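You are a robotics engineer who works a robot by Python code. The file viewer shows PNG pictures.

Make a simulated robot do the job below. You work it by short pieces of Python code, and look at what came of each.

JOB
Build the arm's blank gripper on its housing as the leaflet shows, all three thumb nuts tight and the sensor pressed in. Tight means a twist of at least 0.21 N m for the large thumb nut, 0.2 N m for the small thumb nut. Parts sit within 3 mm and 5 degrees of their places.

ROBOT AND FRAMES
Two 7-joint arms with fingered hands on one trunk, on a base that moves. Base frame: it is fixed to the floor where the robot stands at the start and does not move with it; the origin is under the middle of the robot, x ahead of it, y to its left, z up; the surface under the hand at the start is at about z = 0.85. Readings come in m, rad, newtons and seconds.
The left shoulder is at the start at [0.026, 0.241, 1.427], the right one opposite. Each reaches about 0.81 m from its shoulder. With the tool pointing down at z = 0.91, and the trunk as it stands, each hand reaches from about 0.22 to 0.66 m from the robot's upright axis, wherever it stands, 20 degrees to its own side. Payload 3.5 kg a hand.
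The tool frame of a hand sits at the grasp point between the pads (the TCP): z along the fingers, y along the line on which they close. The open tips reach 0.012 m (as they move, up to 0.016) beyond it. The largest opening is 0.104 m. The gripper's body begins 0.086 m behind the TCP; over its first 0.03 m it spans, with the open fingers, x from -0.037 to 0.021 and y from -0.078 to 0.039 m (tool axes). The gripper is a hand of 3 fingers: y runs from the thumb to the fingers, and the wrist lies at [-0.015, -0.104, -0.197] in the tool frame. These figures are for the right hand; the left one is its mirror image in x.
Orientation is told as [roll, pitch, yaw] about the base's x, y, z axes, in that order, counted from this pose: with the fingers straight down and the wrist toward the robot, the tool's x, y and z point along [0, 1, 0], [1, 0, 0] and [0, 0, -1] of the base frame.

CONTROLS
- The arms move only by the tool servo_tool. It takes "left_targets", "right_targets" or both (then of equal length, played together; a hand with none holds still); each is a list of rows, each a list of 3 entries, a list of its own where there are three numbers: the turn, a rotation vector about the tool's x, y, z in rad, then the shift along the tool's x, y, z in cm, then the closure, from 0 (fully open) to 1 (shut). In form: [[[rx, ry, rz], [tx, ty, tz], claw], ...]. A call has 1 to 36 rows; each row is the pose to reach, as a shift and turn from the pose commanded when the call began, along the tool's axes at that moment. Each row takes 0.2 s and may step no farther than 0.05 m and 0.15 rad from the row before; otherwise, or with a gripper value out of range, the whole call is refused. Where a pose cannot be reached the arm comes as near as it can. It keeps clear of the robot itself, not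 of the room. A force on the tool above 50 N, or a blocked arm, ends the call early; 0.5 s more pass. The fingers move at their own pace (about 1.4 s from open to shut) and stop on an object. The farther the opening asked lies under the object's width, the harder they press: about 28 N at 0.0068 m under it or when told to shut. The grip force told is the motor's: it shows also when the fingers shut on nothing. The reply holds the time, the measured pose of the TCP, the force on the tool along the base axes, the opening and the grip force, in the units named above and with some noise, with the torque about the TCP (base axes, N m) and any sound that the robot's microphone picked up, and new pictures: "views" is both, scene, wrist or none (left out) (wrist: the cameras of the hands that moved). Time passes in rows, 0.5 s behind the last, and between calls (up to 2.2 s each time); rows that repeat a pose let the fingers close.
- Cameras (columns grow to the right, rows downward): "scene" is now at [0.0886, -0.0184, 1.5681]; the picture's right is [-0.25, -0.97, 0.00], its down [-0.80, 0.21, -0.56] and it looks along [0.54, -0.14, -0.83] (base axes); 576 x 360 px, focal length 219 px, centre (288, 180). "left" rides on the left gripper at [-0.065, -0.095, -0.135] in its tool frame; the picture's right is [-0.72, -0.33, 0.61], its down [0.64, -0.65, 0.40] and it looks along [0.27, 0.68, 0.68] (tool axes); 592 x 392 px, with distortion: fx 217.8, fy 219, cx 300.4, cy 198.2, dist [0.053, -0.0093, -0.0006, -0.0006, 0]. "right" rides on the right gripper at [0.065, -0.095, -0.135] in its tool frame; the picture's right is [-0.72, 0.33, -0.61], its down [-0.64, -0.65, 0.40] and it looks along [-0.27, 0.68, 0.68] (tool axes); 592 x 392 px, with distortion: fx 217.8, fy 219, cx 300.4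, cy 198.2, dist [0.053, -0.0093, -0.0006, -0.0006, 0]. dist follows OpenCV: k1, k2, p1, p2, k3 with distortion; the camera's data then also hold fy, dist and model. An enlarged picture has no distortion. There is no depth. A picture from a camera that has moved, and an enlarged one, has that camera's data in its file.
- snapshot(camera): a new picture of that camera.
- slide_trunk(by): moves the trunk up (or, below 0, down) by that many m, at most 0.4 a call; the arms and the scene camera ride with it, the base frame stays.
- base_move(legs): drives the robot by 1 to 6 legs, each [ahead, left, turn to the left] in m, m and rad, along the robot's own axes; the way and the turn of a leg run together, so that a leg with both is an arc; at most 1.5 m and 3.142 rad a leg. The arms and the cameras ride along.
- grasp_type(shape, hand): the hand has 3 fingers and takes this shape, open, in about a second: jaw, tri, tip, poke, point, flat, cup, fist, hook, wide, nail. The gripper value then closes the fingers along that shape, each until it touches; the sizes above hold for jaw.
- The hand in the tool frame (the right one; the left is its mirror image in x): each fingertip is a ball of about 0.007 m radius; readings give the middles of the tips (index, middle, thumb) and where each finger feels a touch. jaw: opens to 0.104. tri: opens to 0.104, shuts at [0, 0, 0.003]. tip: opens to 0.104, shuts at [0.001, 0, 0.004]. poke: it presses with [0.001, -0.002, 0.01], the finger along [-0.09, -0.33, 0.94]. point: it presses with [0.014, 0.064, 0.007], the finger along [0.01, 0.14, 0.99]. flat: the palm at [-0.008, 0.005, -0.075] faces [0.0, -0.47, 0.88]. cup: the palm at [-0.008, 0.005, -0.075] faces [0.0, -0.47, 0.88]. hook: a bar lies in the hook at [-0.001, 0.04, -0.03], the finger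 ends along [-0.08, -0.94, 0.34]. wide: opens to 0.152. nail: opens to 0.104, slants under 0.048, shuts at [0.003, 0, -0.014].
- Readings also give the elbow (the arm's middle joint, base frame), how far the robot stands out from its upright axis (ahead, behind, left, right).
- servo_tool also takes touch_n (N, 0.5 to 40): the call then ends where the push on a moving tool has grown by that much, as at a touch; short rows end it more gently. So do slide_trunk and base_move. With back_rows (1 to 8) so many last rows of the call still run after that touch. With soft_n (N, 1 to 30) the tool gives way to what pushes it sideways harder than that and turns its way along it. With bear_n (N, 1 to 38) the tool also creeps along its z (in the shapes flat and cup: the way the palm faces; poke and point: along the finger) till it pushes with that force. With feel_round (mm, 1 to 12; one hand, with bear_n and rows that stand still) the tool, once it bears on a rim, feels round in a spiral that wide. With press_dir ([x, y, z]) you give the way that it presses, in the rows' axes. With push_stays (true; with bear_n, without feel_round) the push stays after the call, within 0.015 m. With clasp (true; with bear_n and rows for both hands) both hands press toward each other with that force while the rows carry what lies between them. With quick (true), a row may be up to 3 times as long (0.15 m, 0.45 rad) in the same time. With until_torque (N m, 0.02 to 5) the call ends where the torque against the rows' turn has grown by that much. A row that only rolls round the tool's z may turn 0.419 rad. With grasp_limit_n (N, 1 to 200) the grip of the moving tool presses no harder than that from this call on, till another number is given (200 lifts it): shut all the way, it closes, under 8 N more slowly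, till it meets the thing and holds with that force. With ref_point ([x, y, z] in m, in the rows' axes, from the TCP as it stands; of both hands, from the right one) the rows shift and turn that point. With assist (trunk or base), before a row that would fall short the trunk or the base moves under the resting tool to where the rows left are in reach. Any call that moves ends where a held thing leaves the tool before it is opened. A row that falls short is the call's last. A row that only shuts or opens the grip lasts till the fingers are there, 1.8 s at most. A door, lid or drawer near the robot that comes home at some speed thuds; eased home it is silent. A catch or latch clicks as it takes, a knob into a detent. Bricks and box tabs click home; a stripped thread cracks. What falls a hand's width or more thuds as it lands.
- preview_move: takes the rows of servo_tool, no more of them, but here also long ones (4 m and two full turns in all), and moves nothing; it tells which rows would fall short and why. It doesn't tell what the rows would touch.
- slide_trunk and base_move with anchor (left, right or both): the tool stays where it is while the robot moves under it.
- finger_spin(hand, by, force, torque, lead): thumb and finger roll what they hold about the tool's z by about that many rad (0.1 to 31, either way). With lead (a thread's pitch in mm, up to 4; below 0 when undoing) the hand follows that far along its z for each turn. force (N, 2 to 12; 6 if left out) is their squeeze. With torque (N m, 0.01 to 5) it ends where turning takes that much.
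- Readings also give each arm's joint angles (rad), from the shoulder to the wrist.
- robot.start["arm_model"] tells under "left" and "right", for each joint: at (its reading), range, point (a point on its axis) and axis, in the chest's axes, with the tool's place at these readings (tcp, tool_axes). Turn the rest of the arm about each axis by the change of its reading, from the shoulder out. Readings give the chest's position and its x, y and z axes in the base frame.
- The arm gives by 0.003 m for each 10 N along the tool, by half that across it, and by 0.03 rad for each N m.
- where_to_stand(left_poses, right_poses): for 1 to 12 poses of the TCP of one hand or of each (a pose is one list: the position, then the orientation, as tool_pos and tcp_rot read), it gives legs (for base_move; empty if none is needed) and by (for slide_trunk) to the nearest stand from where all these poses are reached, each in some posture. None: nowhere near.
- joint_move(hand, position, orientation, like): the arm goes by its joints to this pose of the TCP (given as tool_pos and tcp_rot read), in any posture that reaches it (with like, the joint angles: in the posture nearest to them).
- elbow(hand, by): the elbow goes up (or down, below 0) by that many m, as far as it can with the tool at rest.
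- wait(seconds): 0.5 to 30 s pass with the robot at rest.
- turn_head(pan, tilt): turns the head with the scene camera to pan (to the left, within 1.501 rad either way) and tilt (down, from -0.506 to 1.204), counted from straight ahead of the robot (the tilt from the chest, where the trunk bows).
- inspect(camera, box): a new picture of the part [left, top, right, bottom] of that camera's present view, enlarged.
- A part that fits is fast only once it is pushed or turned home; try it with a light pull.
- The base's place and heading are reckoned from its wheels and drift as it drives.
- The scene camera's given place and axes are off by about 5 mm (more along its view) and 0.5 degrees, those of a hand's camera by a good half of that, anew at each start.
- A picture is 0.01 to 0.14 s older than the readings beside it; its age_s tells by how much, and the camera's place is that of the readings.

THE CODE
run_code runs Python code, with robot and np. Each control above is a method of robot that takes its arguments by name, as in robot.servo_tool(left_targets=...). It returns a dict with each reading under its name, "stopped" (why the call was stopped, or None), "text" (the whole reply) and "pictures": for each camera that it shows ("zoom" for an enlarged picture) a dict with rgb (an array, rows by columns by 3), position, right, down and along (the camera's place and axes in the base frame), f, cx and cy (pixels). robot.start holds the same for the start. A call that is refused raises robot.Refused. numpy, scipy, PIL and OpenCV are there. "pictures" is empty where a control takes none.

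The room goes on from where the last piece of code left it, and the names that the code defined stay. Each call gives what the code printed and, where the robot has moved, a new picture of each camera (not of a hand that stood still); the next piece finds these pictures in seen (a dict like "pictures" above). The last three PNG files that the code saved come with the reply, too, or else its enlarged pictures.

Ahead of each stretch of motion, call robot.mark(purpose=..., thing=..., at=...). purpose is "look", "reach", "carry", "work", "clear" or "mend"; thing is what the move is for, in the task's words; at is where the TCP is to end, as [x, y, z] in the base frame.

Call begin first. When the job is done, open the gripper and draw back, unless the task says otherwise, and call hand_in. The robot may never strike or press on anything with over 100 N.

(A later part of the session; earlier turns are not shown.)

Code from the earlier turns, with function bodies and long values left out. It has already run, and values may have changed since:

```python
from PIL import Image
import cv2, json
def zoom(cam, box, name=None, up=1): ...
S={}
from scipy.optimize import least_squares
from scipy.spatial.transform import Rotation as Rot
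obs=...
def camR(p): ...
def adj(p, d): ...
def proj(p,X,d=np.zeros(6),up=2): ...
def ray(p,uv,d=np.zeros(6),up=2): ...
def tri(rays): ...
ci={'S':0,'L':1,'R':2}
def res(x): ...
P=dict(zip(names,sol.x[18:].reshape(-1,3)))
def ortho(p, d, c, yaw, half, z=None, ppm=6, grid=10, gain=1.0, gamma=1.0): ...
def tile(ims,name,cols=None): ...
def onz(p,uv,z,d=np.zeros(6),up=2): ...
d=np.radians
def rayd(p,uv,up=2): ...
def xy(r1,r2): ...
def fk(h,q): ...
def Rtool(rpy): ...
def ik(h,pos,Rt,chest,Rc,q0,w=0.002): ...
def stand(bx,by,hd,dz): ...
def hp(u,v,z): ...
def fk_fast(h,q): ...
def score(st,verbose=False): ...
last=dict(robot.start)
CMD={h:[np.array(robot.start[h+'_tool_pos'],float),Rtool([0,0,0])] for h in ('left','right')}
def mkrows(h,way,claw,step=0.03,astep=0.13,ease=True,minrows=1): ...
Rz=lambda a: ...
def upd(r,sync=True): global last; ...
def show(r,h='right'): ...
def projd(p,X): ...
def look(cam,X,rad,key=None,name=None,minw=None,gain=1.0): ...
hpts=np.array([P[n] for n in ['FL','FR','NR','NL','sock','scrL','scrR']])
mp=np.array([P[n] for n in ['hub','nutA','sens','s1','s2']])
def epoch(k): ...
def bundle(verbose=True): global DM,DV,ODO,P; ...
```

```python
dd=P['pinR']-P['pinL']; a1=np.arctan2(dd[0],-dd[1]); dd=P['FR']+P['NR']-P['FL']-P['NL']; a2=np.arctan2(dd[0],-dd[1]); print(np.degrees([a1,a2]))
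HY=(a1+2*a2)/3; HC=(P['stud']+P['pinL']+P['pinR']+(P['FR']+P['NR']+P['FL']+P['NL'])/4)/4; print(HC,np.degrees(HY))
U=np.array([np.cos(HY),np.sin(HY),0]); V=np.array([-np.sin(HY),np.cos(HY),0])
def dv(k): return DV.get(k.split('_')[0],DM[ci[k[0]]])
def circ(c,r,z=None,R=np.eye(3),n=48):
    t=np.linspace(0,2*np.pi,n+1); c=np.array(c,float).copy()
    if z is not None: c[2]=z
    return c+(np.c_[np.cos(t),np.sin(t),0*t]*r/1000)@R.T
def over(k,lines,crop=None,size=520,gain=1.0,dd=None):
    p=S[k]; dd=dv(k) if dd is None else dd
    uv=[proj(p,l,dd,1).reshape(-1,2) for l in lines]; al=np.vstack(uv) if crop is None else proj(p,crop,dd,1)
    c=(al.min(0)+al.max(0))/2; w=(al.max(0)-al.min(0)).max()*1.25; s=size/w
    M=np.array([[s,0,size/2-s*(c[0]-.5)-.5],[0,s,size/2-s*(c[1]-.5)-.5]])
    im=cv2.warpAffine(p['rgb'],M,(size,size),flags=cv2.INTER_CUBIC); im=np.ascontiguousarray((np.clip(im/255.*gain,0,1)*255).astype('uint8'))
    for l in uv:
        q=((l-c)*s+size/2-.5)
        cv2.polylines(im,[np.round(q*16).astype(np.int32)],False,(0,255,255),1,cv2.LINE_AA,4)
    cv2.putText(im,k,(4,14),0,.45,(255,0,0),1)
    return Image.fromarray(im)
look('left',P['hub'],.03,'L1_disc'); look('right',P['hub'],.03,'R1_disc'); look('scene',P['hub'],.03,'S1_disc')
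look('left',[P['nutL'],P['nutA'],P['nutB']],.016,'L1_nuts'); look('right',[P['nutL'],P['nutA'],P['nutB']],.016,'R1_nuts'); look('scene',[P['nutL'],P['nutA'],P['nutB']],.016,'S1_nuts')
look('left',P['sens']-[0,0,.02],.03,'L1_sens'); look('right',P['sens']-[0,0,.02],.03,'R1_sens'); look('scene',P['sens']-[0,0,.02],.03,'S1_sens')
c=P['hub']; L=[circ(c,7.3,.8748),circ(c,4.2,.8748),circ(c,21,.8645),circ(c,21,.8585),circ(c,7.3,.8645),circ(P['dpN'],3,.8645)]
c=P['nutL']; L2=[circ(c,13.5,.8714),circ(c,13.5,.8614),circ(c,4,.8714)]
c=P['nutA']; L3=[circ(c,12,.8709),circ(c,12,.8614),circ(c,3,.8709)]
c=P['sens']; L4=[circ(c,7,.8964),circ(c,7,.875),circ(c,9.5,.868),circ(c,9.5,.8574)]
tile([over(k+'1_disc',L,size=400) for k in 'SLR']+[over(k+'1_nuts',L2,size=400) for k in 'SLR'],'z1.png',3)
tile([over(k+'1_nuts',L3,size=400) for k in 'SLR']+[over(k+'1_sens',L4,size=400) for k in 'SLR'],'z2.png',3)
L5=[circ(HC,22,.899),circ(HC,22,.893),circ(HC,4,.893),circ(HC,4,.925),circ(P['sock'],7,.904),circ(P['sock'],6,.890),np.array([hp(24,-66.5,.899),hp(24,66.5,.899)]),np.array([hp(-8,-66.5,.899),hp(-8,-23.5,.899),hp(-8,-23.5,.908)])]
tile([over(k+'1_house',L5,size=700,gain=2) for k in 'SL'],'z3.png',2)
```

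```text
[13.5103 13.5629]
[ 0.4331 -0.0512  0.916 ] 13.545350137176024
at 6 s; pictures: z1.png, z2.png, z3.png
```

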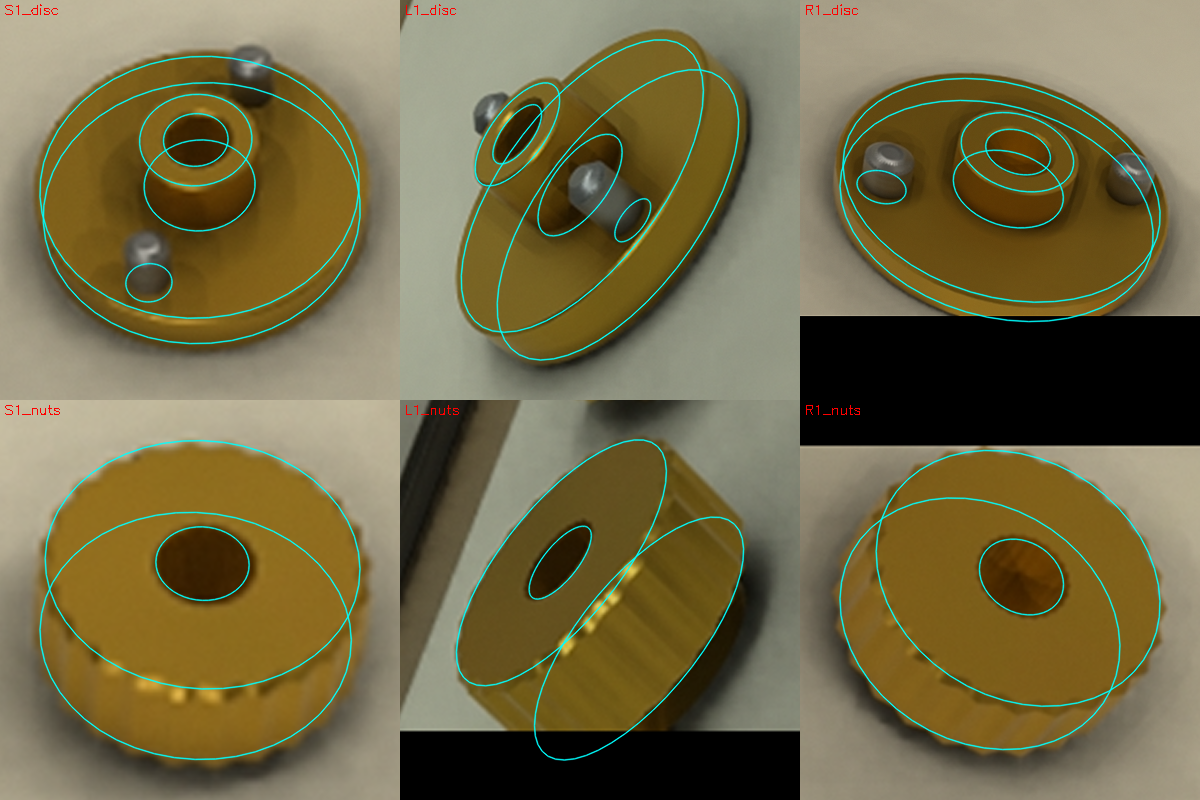

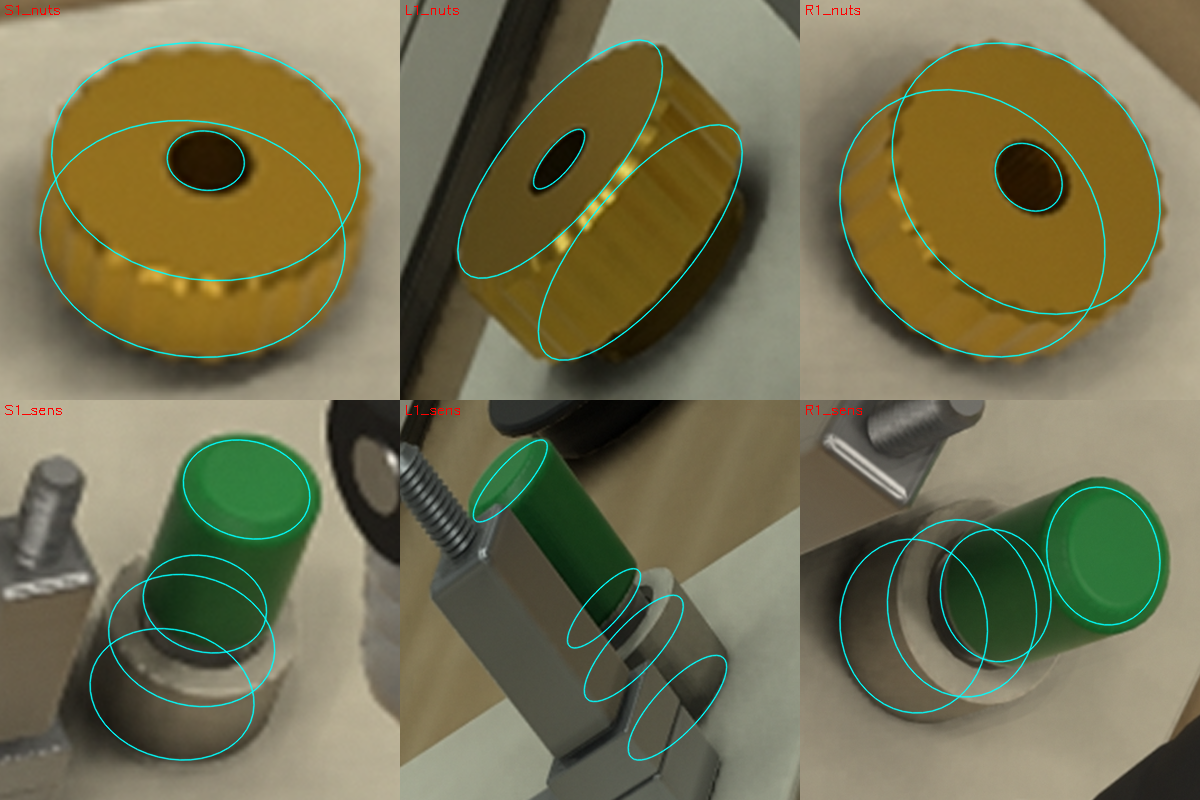

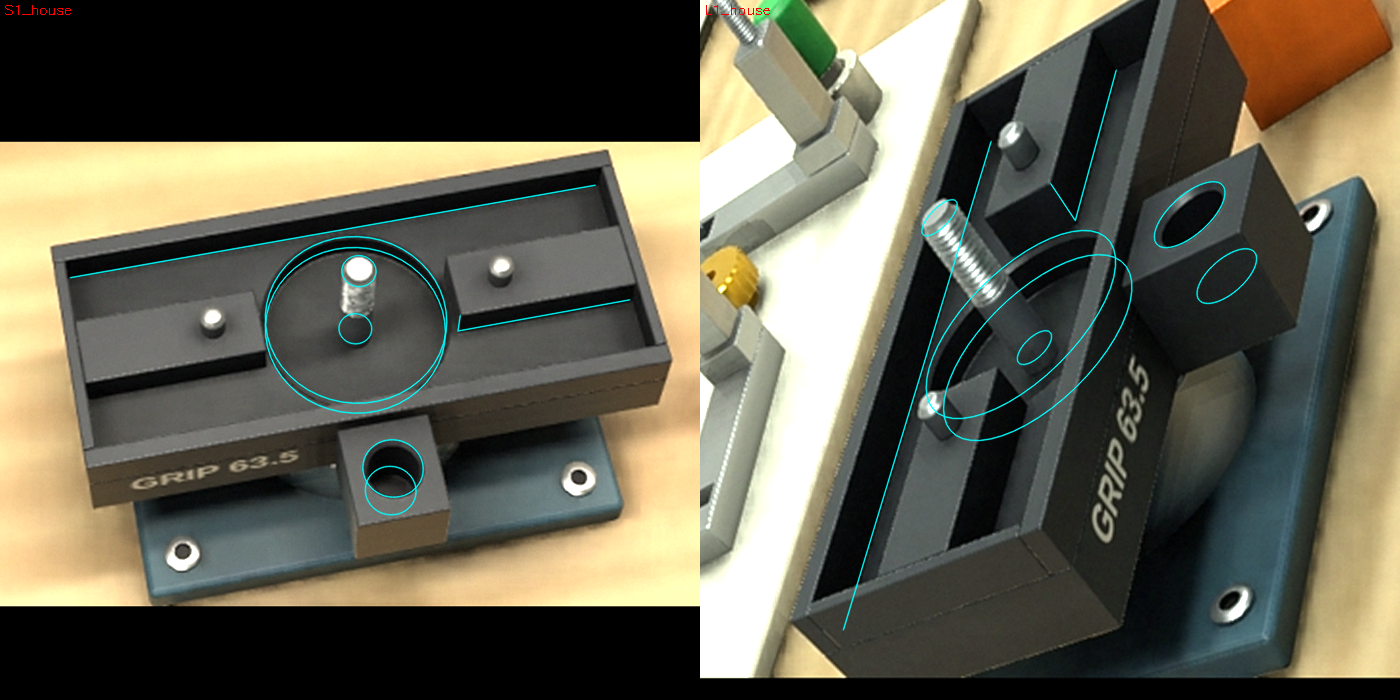

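```python
def Ry(y): return Rtool([0,0,d(y)])
def go(way,claw,h='right',step=0.03,astep=0.13,hold=0,ease=True,minrows=1,pre=False,**kw):
    rows=mkrows(h,way,claw,step,astep,ease,minrows); rows+= [rows[-1]]*hold
    if pre:
        t=robot.preview_move(**{h+'_targets':rows})['text']
        if 'every row is in reach' not in t: print(t); return None
    r=upd(robot.servo_tool(**{h+'_targets':rows},**kw)); show(r,h); return r
def mark(p,t,at): robot.mark(purpose=p,thing=t,at=[round(float(x),4) for x in at])
dd=P['dpF']-P['dpN']; discY=np.degrees(np.arctan2(dd[1],dd[0])); print(discY)
DC=(P['hub']*2+P['dpF']+P['dpN'])/4; DC[2]=.8745; print(DC)
mark('reach','cam disc',[DC[0],DC[1],.8755])
r=upd(robot.grasp_type(shape='tip',hand='right')); show(r); print(r['right_fingertips'])
r=go([([.575,-.03,.96],Ry(discY+52)),([DC[0],DC[1],.905],Ry(discY+55))],(0,.70),pre=True,hold=1); print(r['right_fingertips'],r['chest position'],r['right_joint angles'])
tcp=CMD['right'][0]
look('right',[tcp,DC],.03,'R2_a','z1.png'); look('left',[tcp,DC],.03,'L2_a','z2.png'); look('scene',[tcp,DC],.03,'S2_a','z3.png');
```

```text
-20.40234632532449
[0.5842 0.016  0.8745]
t 6.8 stop None pos [0.5601, -0.1733, 1.0193] rot [ 0.06  0.   17.13] F [0.6, -0.1, 0.2] M [-0.02, -0.01, -0.01] gap 0.0979 grip 0.0
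[[-0.0001, 0.0585, 0.0017], [-0.0097, -0.0027, -0.046], [0.0001, -0.0592, 0.0018]]
t 9.2 stop None pos [0.5837, 0.0157, 0.9031] rot [-0.06  0.34 34.61] F [0.1, 0.5, -0.1] M [0.01, 0.01, 0.01] gap 0.0298 grip 0.0
   | right joints allow a turn about the tool's z of: [1.047, -1.745]
[[0.0006, 0.0229, 0.0041], [-0.0091, -0.0038, -0.0471], [-0.0006, -0.024, 0.0033]] [0.0896, -0.0515, 1.3133] [0.517, 0.199, -0.641, 1.587, 0.213, -1.232, 0.358]
at 9 s; pictures: scene, right, z1.png, z2.png, z3.png
```

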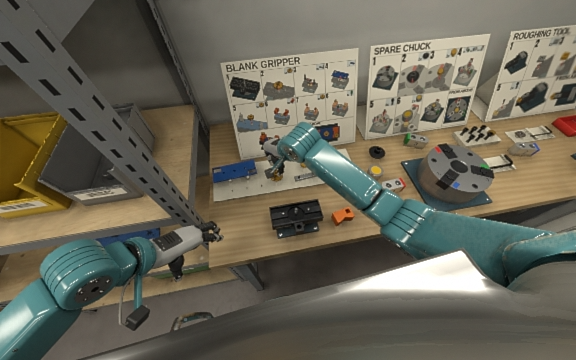

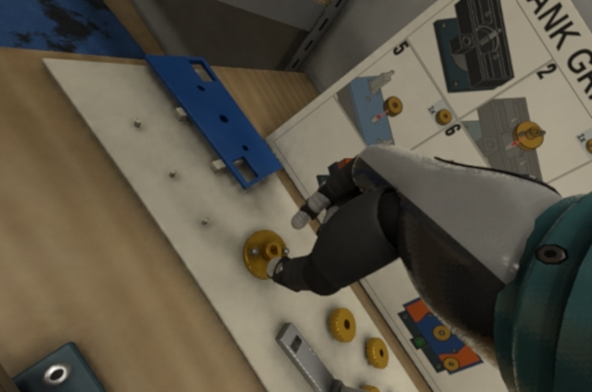

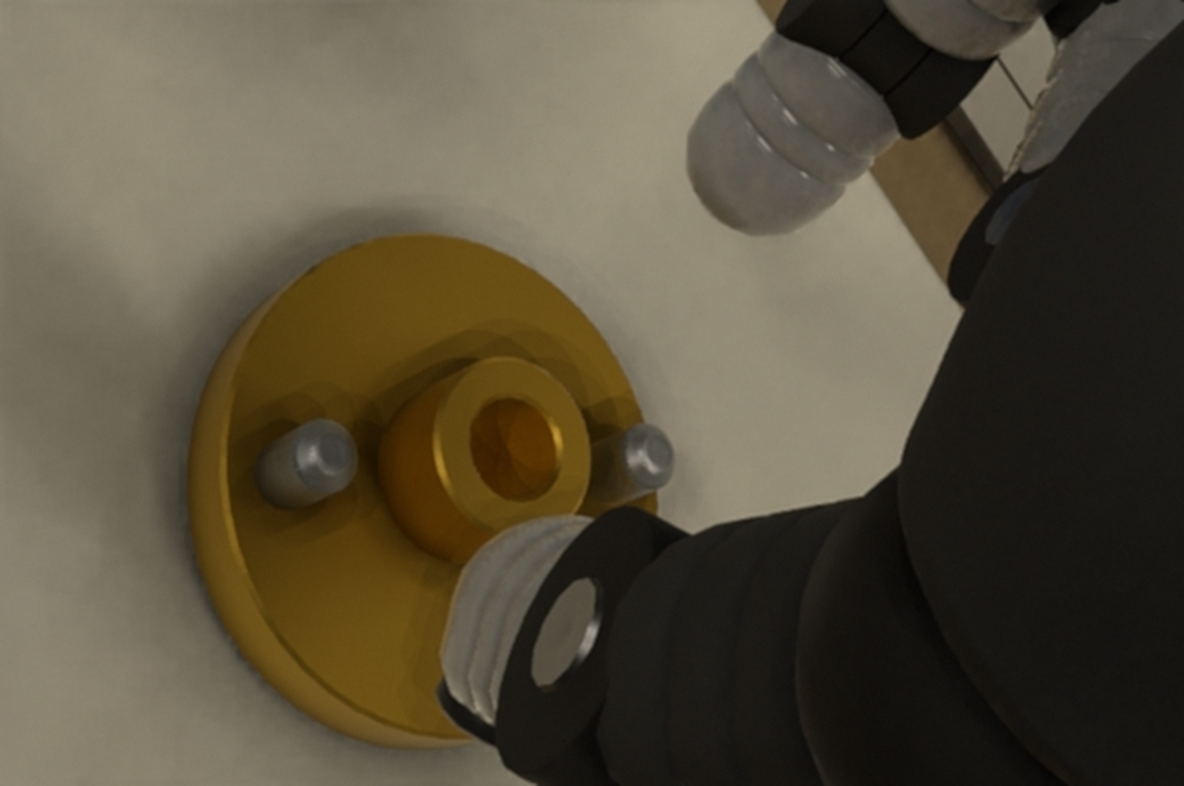

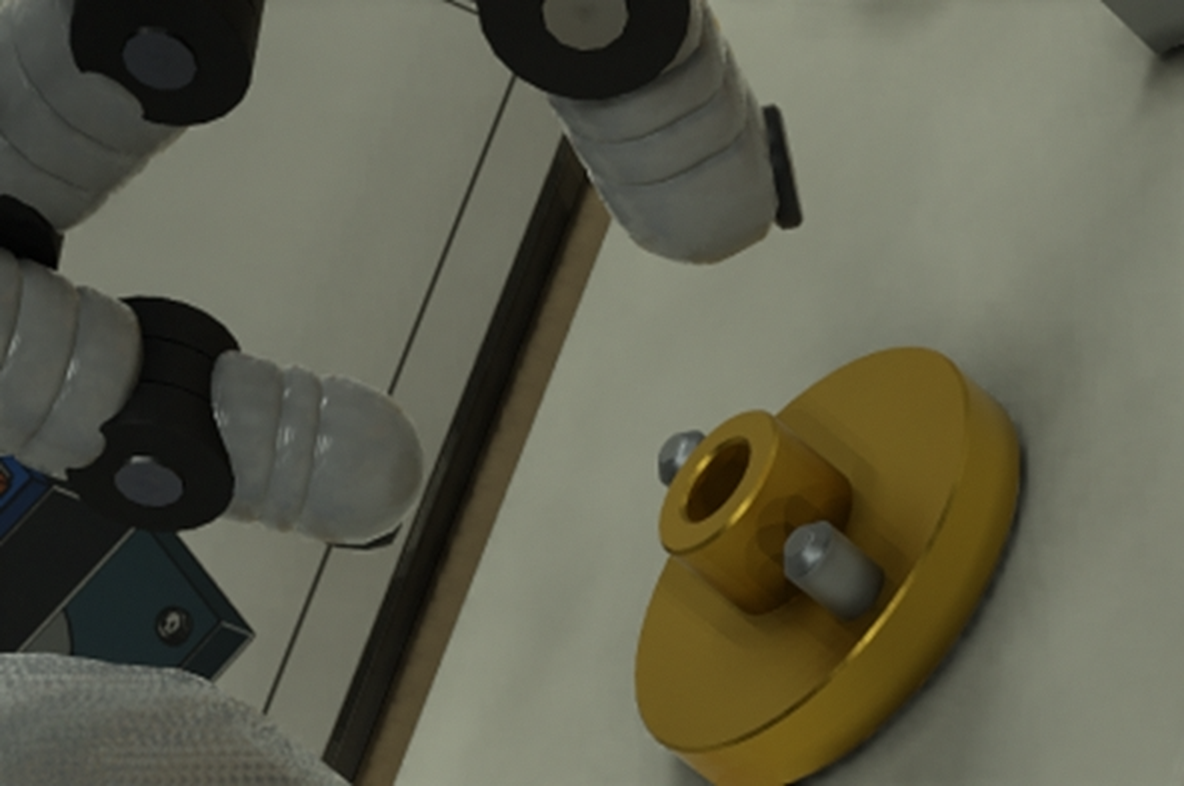

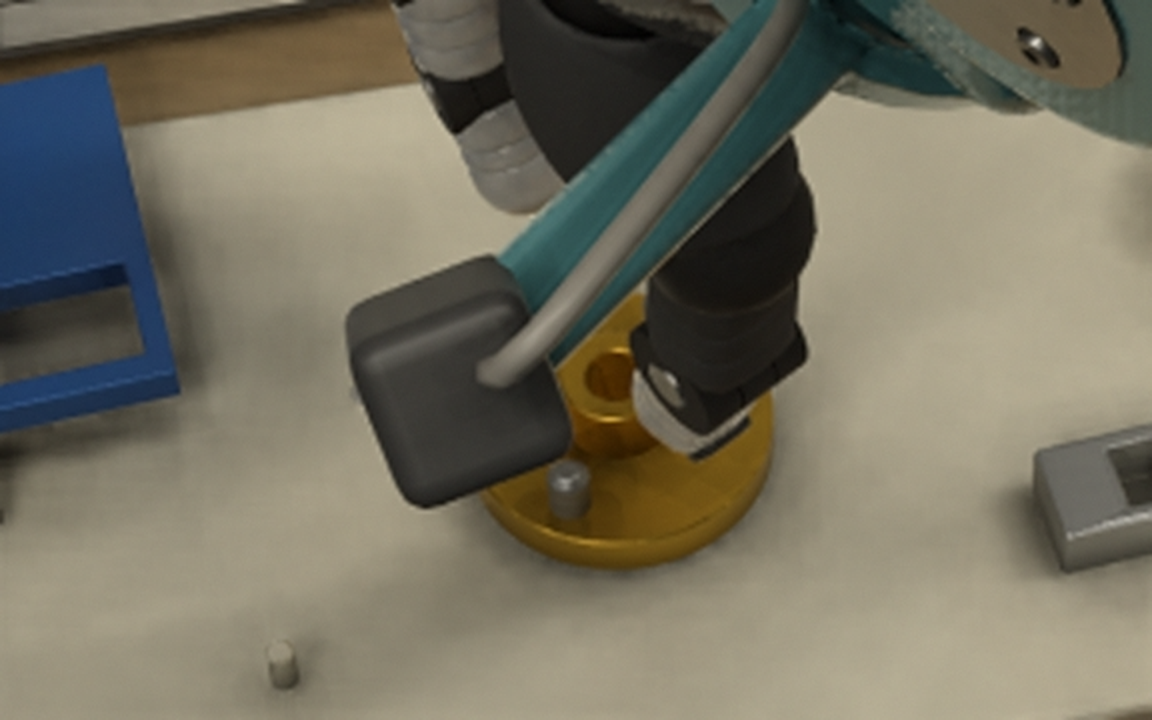

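```python
obs['R2_a']=dict(hub=(514,447),dpN=(327,452),dpF=(652,455)); obs['L2_a']=dict(hub=(717,479),dpN=(808,548)); 
bundle(False); print(DM, P['hub'],P['dpN'],P['dpF'],P['stud'])
def ball(k,c,r):
    p=S[k]; v=np.array(c)-p['position']; v/=np.linalg.norm(v); a=np.cross(v,[0,0,1.]); a/=np.linalg.norm(a); b=np.cross(v,a)
    return circ(c,r,R=np.array([a,b,v]).T)
def tips(k=None):
    p,R=S[k]['tool']['right'] if k else CMD['right']; return [p+R@np.array(t) for t in last['right_fingertips']]
T=tips('R2_a'); print(T)
tile([over(k,[ball(k,T[0],7),ball(k,T[2],7),circ(P['hub'],7.7)],size=600) for k in ['R2_a','L2_a']],'z1.png')
```

```text
[[-0.0055 -0.0035 -0.0006 -0.0016  0.0014 -0.0002]
 [ 0.0011 -0.0016 -0.0049 -0.0001  0.0014 -0.0016]
 [-0.001   0.0026 -0.      0.0003 -0.0001  0.0007]] [0.5842 0.0158 0.8748] [0.5691 0.0215 0.8717] [0.5998 0.0099 0.8717] [ 0.4335 -0.0512  0.9264]
[array([0.6022, 0.0292, 0.8989]), array([0.5859, 0.0063, 0.9502]), array([0.5643, 0.0016, 0.8999])]
at 9 s; pictures: z1.png
```

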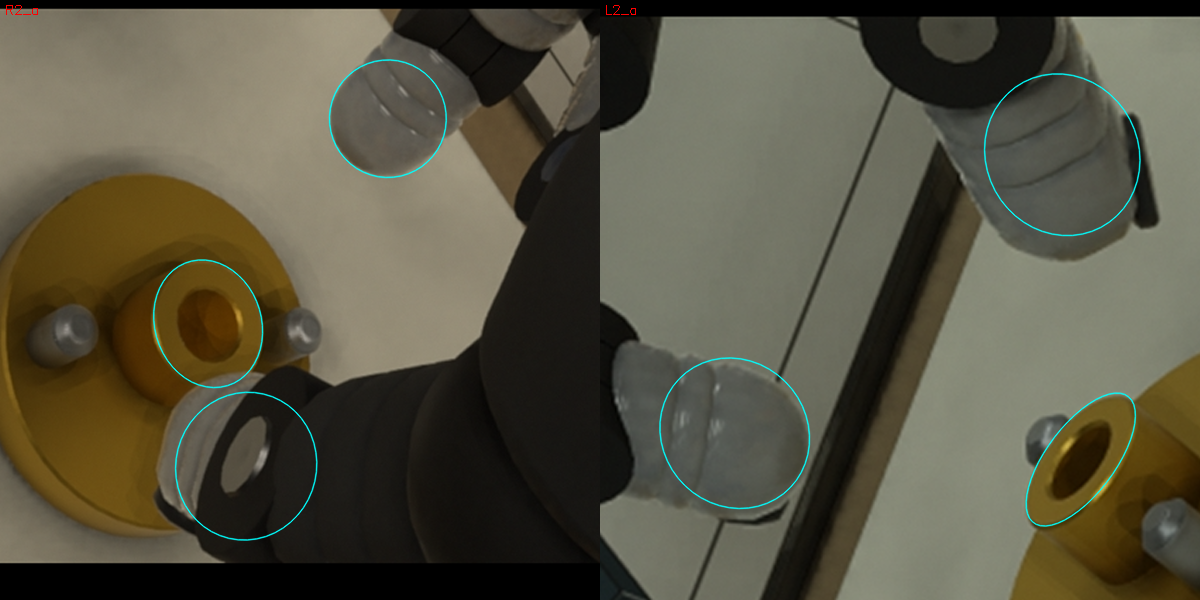

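```python
def rowsto(pts,claw,h='right'):
    p0,Ra=CMD[h]; cl=claw if not np.isscalar(claw) else [claw]*len(pts)
    return [[Rot.from_matrix(Ra.T@R).as_rotvec().tolist(),(Ra.T@(np.array(p)-p0)*100).tolist(),float(c)] for (p,R),c in zip(pts,cl)]
def run(pts,claw,h='right',**kw):
    r=upd(robot.servo_tool(**{h+'_targets':rowsto(pts,claw,h)},**kw)); show(r,h); return r
def at(p,z): return np.array([p[0],p[1],z])
DC=(P['hub']*2+P['dpF']+P['dpN'])/4; dd=P['dpF']-P['dpN']; discY=np.degrees(np.arctan2(dd[1],dd[0])); print(DC,discY)
Rg=Ry(discY+55)
zs=[.898,.893,.888,.884,.881,.879,.878,.8772,.8764,.8757,.875]
r=run([(at(DC,z),Rg) for z in zs],[.73,.75]+[.76]*9,touch_n=2); print(r['right_fingertips'])
tcp=CMD['right'][0]
look('right',[tcp,DC],.03,'R3_a','z1.png'); look('left',[tcp,DC],.03,'L3_a','z2.png');
```

```text
[0.5843 0.0157 0.8732] -20.554445117060613
t 12.2 stop stopped in row 11 (right hand): the force on the tool changed by as much as was asked; the commanded pose now lies on the row's line, as far along as the tool got pos [0.5851, 0.0151, 0.8779] rot [-0.06 -0.46 34.66] F [0.5, 0.8, 2.8] M [0.04, -0.04, 0.0] gap 0.0256 grip 0.0
   | right_touch: [[0.0028, 0.021, 0.0122], -, -]
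   | right joints allow a turn about the tool's z of: [1.047, -1.571]
   | stopped in row 11 (right hand): the force on the tool changed by as much as was asked; the commanded pose now lies on the row's line, as far along as the tool got
[[0.0005, 0.0188, 0.0037], [-0.0091, -0.0038, -0.0471], [0.0, -0.0213, 0.004]]
at 12 s; pictures: scene, right, z1.png, z2.png
```

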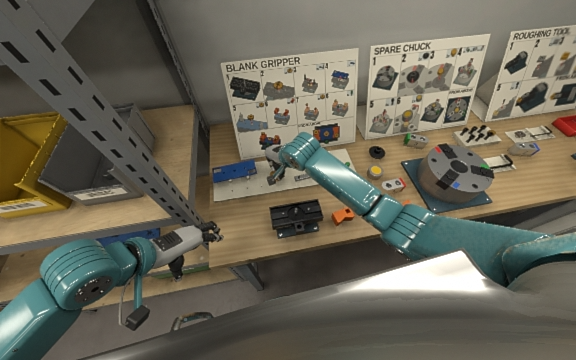

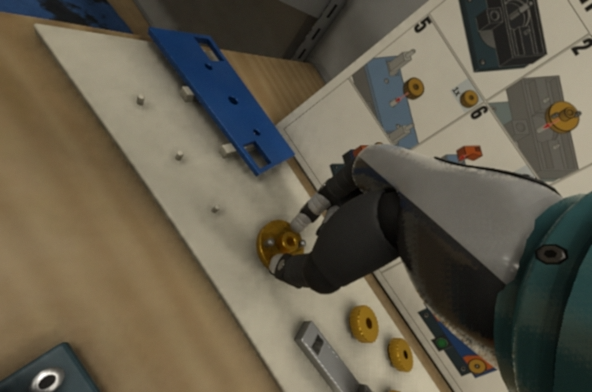

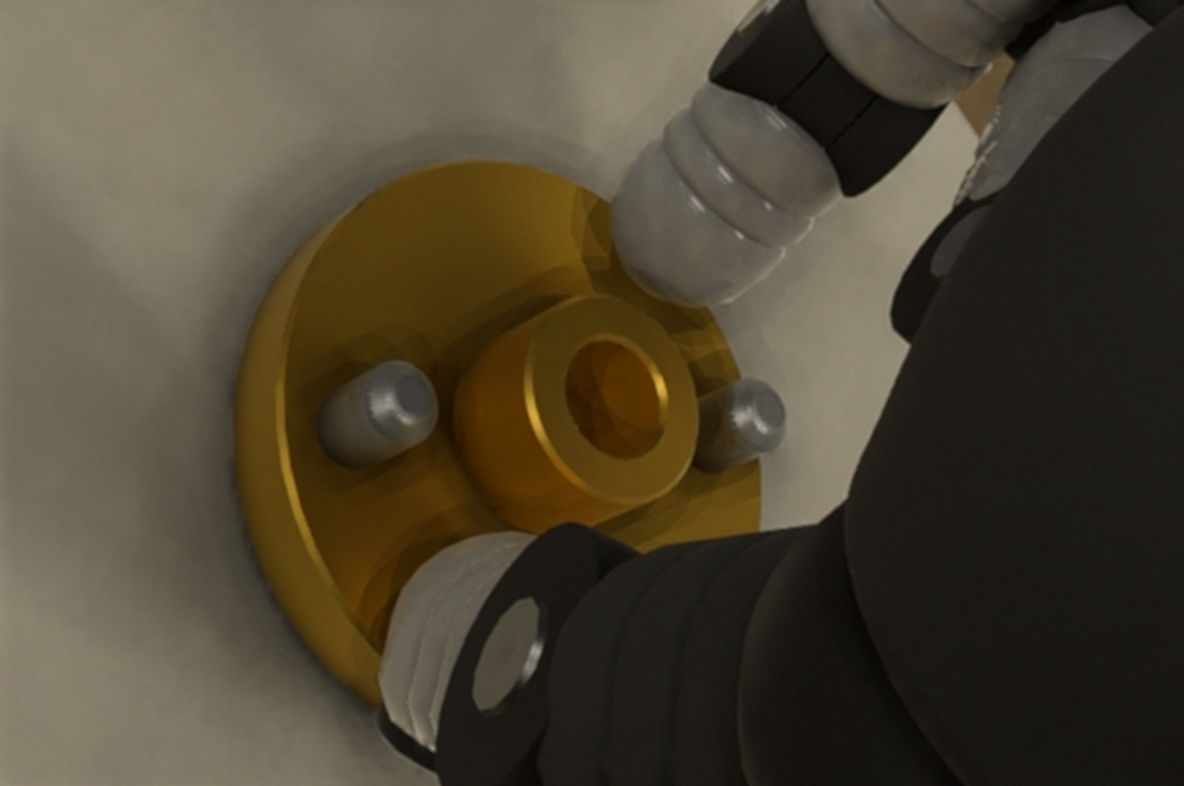

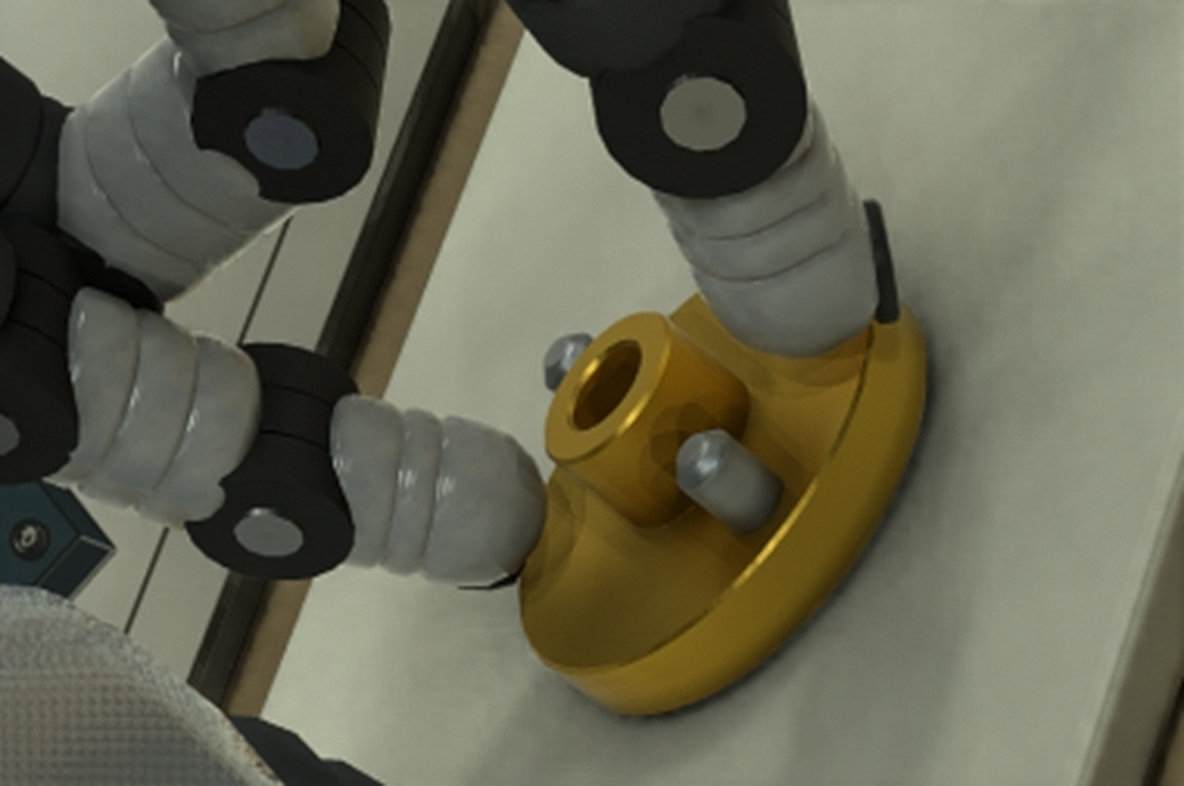

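```python
rows=[[[0,0,0],[0.07,0,0],.76],[[0,0,0],[0.07,0,0],1.0],[[0,0,0],[0.07,0,0],1.0]]
r=upd(robot.servo_tool(right_targets=rows,bear_n=2.5,grasp_limit_n=10)); show(r); print(r['right_fingertips'])
tcp=CMD['right'][0]
look('right',[tcp,DC],.03,'R4_a','z1.png'); look('left',[tcp,DC],.03,'L4_a','z2.png');
```

```text
t 13.9 stop None pos [0.5841, 0.0167, 0.8784] rot [-0.06 -0.57 34.66] F [0.8, -0.1, 1.9] M [-0.02, 0.01, -0.01] gap 0.0106 grip 10.6
   | right_touch: [[0.0008, 0.0067, 0.0051], -, [-0.0003, -0.0096, 0.0032]]
   | right joints allow a turn about the tool's z of: [1.047, -1.571]
[[0.0003, 0.0109, 0.004], [-0.0089, -0.0025, -0.0527], [0.0006, -0.014, 0.0031]]
at 14 s; pictures: scene, right, z1.png, z2.png
```

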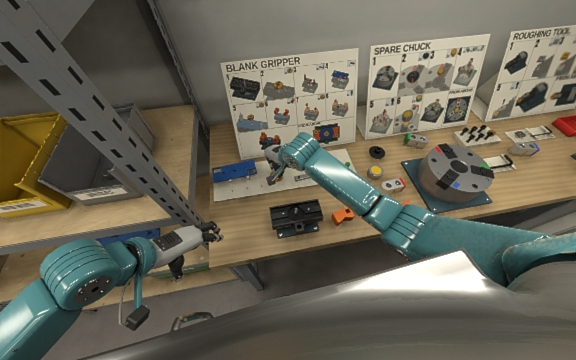

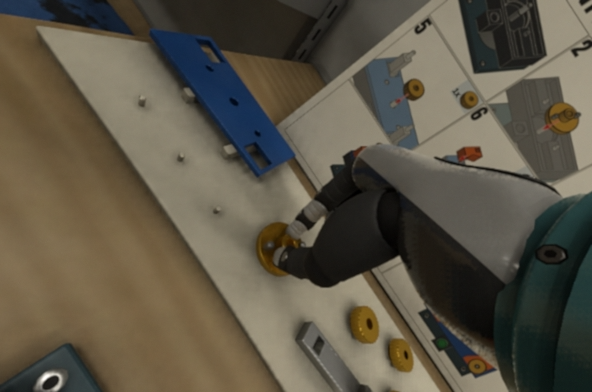

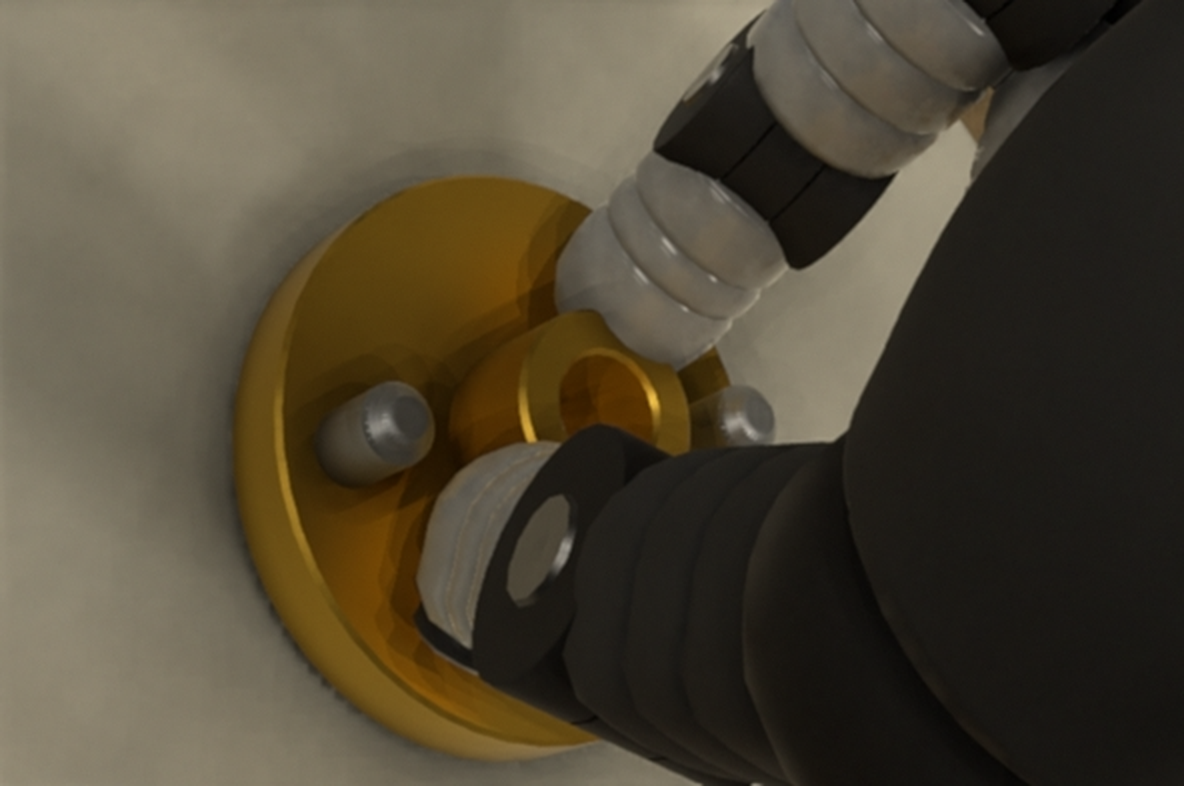

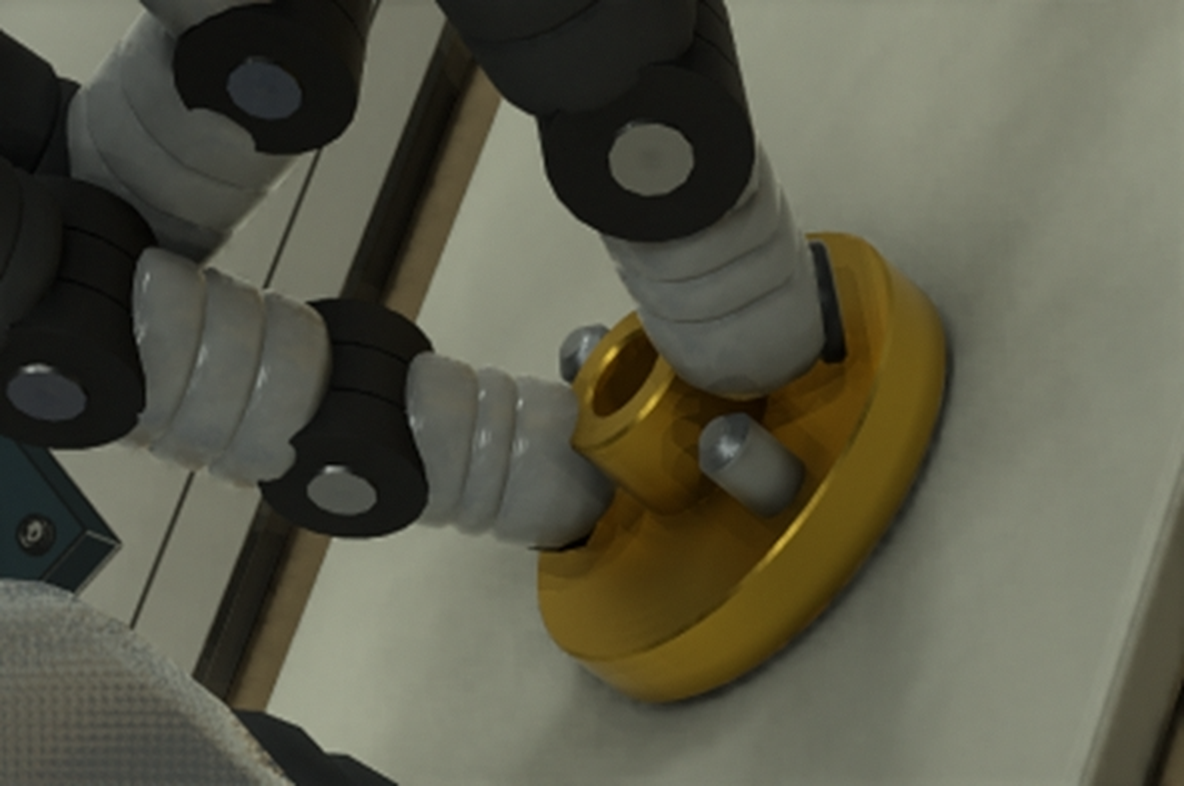

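```python
mark('carry','cam disc onto the housing stud',[HC[0],HC[1],.912])
p,R=CMD['right']; G0=(p.copy(),R.copy())
r=run([(p+[0,0,z],R) for z in (.004,.011,.02)],1.0); print(r['right_fingertips'])
tcp=CMD['right'][0]
look('right',[tcp,tcp-[0,0,.01]],.03,'R5_a','z1.png'); look('left',[tcp,tcp-[0,0,.01]],.03,'L5_a','z2.png');
```

```text
t 14.9 stop None pos [0.5838, 0.0174, 0.8967] rot [-0.06 -0.46 34.66] F [-0.1, 0.1, -1.8] M [0.0, -0.01, -0.02] gap 0.0104 grip 10.4
   | right_touch: [[0.0013, 0.0053, 0.0035], -, [0.0001, -0.0088, 0.0032]]
   | right joints allow a turn about the tool's z of: [1.222, -1.745]
[[0.0003, 0.0109, 0.004], [-0.0082, -0.0012, -0.0591], [0.0006, -0.0148, 0.0033]]
at 15 s; pictures: scene, right, z1.png, z2.png
```

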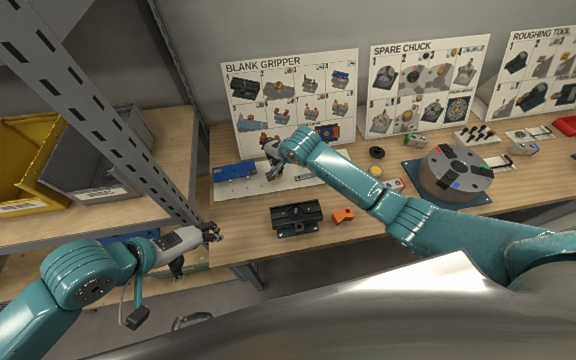

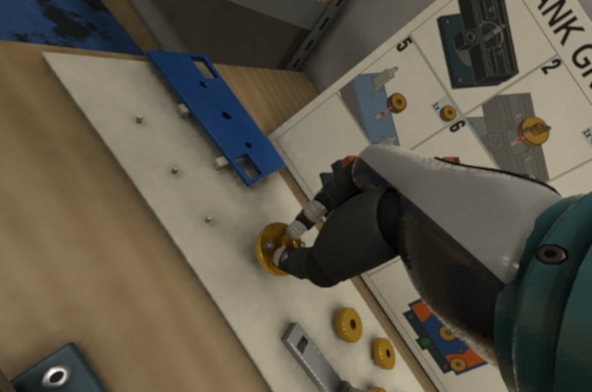

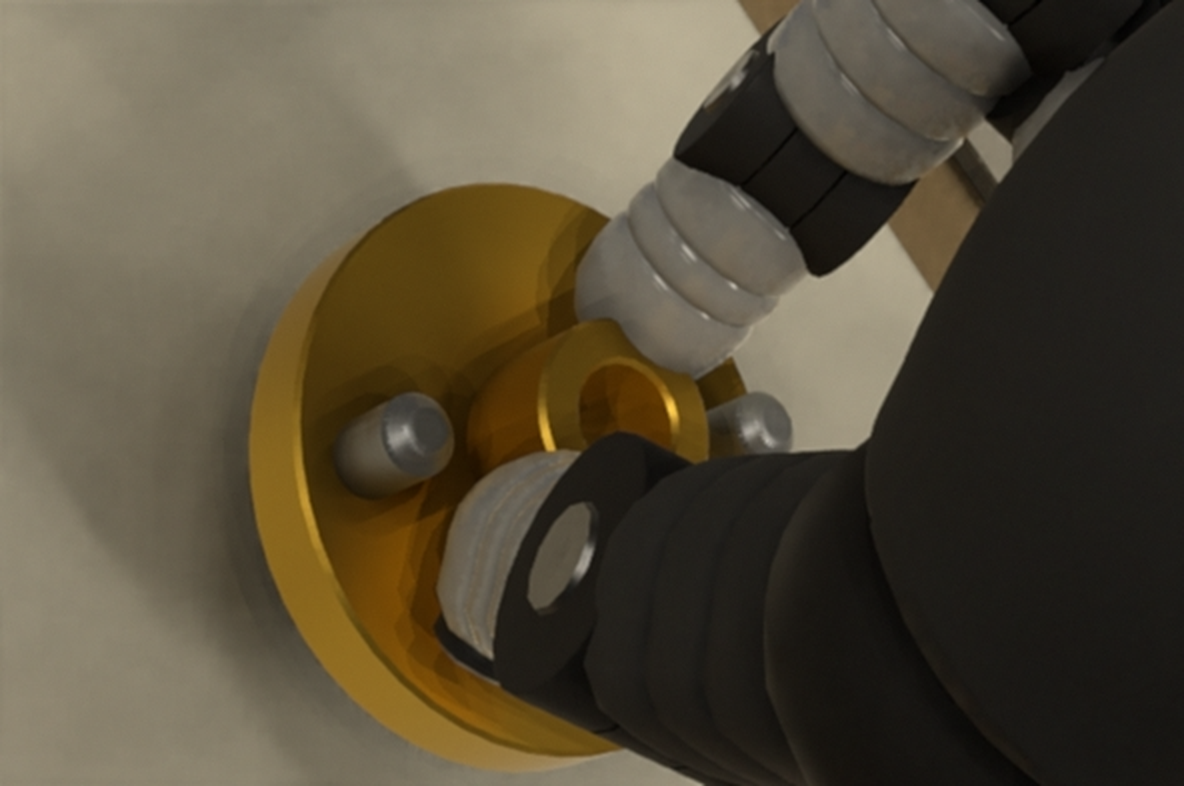

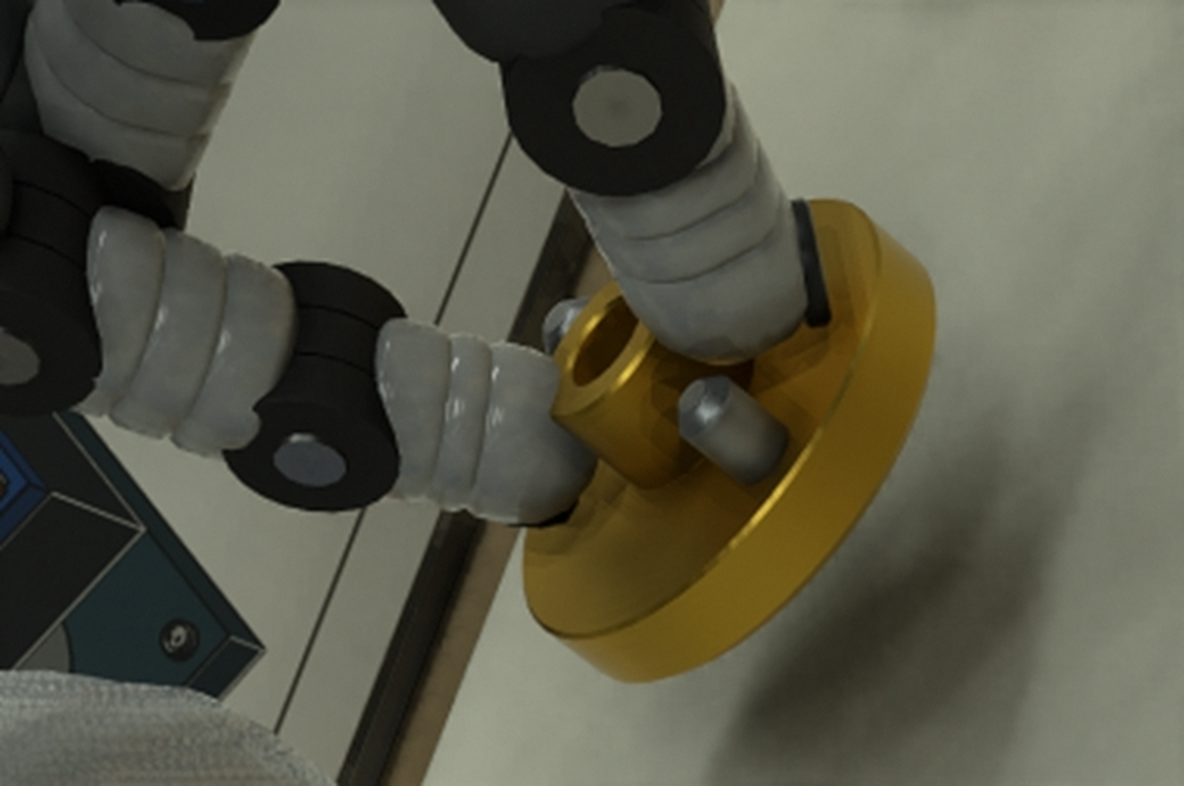

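```python
HYd=np.degrees(HY)
Rg=Ry(HYd+55); off=np.array([.0005,-.0017,0]); tgt=at(HC,.953)-Rg@off
p,R=CMD['right']
r=go([(p+[-.02,-.008,.04],Ry(40)),(at(.5*(p+tgt),.962),Ry(55)),(tgt+[0.015,0.006,.006],Rg),(tgt,Rg)],1.0,pre=True,step=.025,hold=1); print(tgt,r['right_fingertips'])
tcp=CMD['right'][0]
pts=[tcp,hp(0,38,.91),hp(0,-38,.91),hp(-30,0,.905)]
look('right',pts,.022,'R6_a','z1.png',gain=1.3); look('left',pts,.022,'L6_a','z2.png',gain=1.3); look('scene',pts,.022,'S6_a','z3.png',gain=1.3);
```

```text
t 17.2 stop None pos [0.4342, -0.0504, 0.9558] rot [ 0.06 -0.06 68.18] F [0.8, -0.4, -1.9] M [0.03, -0.03, -0.02] gap 0.0104 grip 10.5
   | right_touch: [[0.0011, 0.0059, 0.0036], -, [0.0003, -0.0088, 0.0028]]
   | right joints allow a turn about the tool's z of: [1.571, -3.665]
[ 0.4342 -0.0498  0.953 ] [[0.0003, 0.0109, 0.004], [-0.0082, -0.0012, -0.0591], [0.0006, -0.0148, 0.0033]]
at 17 s; pictures: scene, right, z1.png, z2.png, z3.png
```

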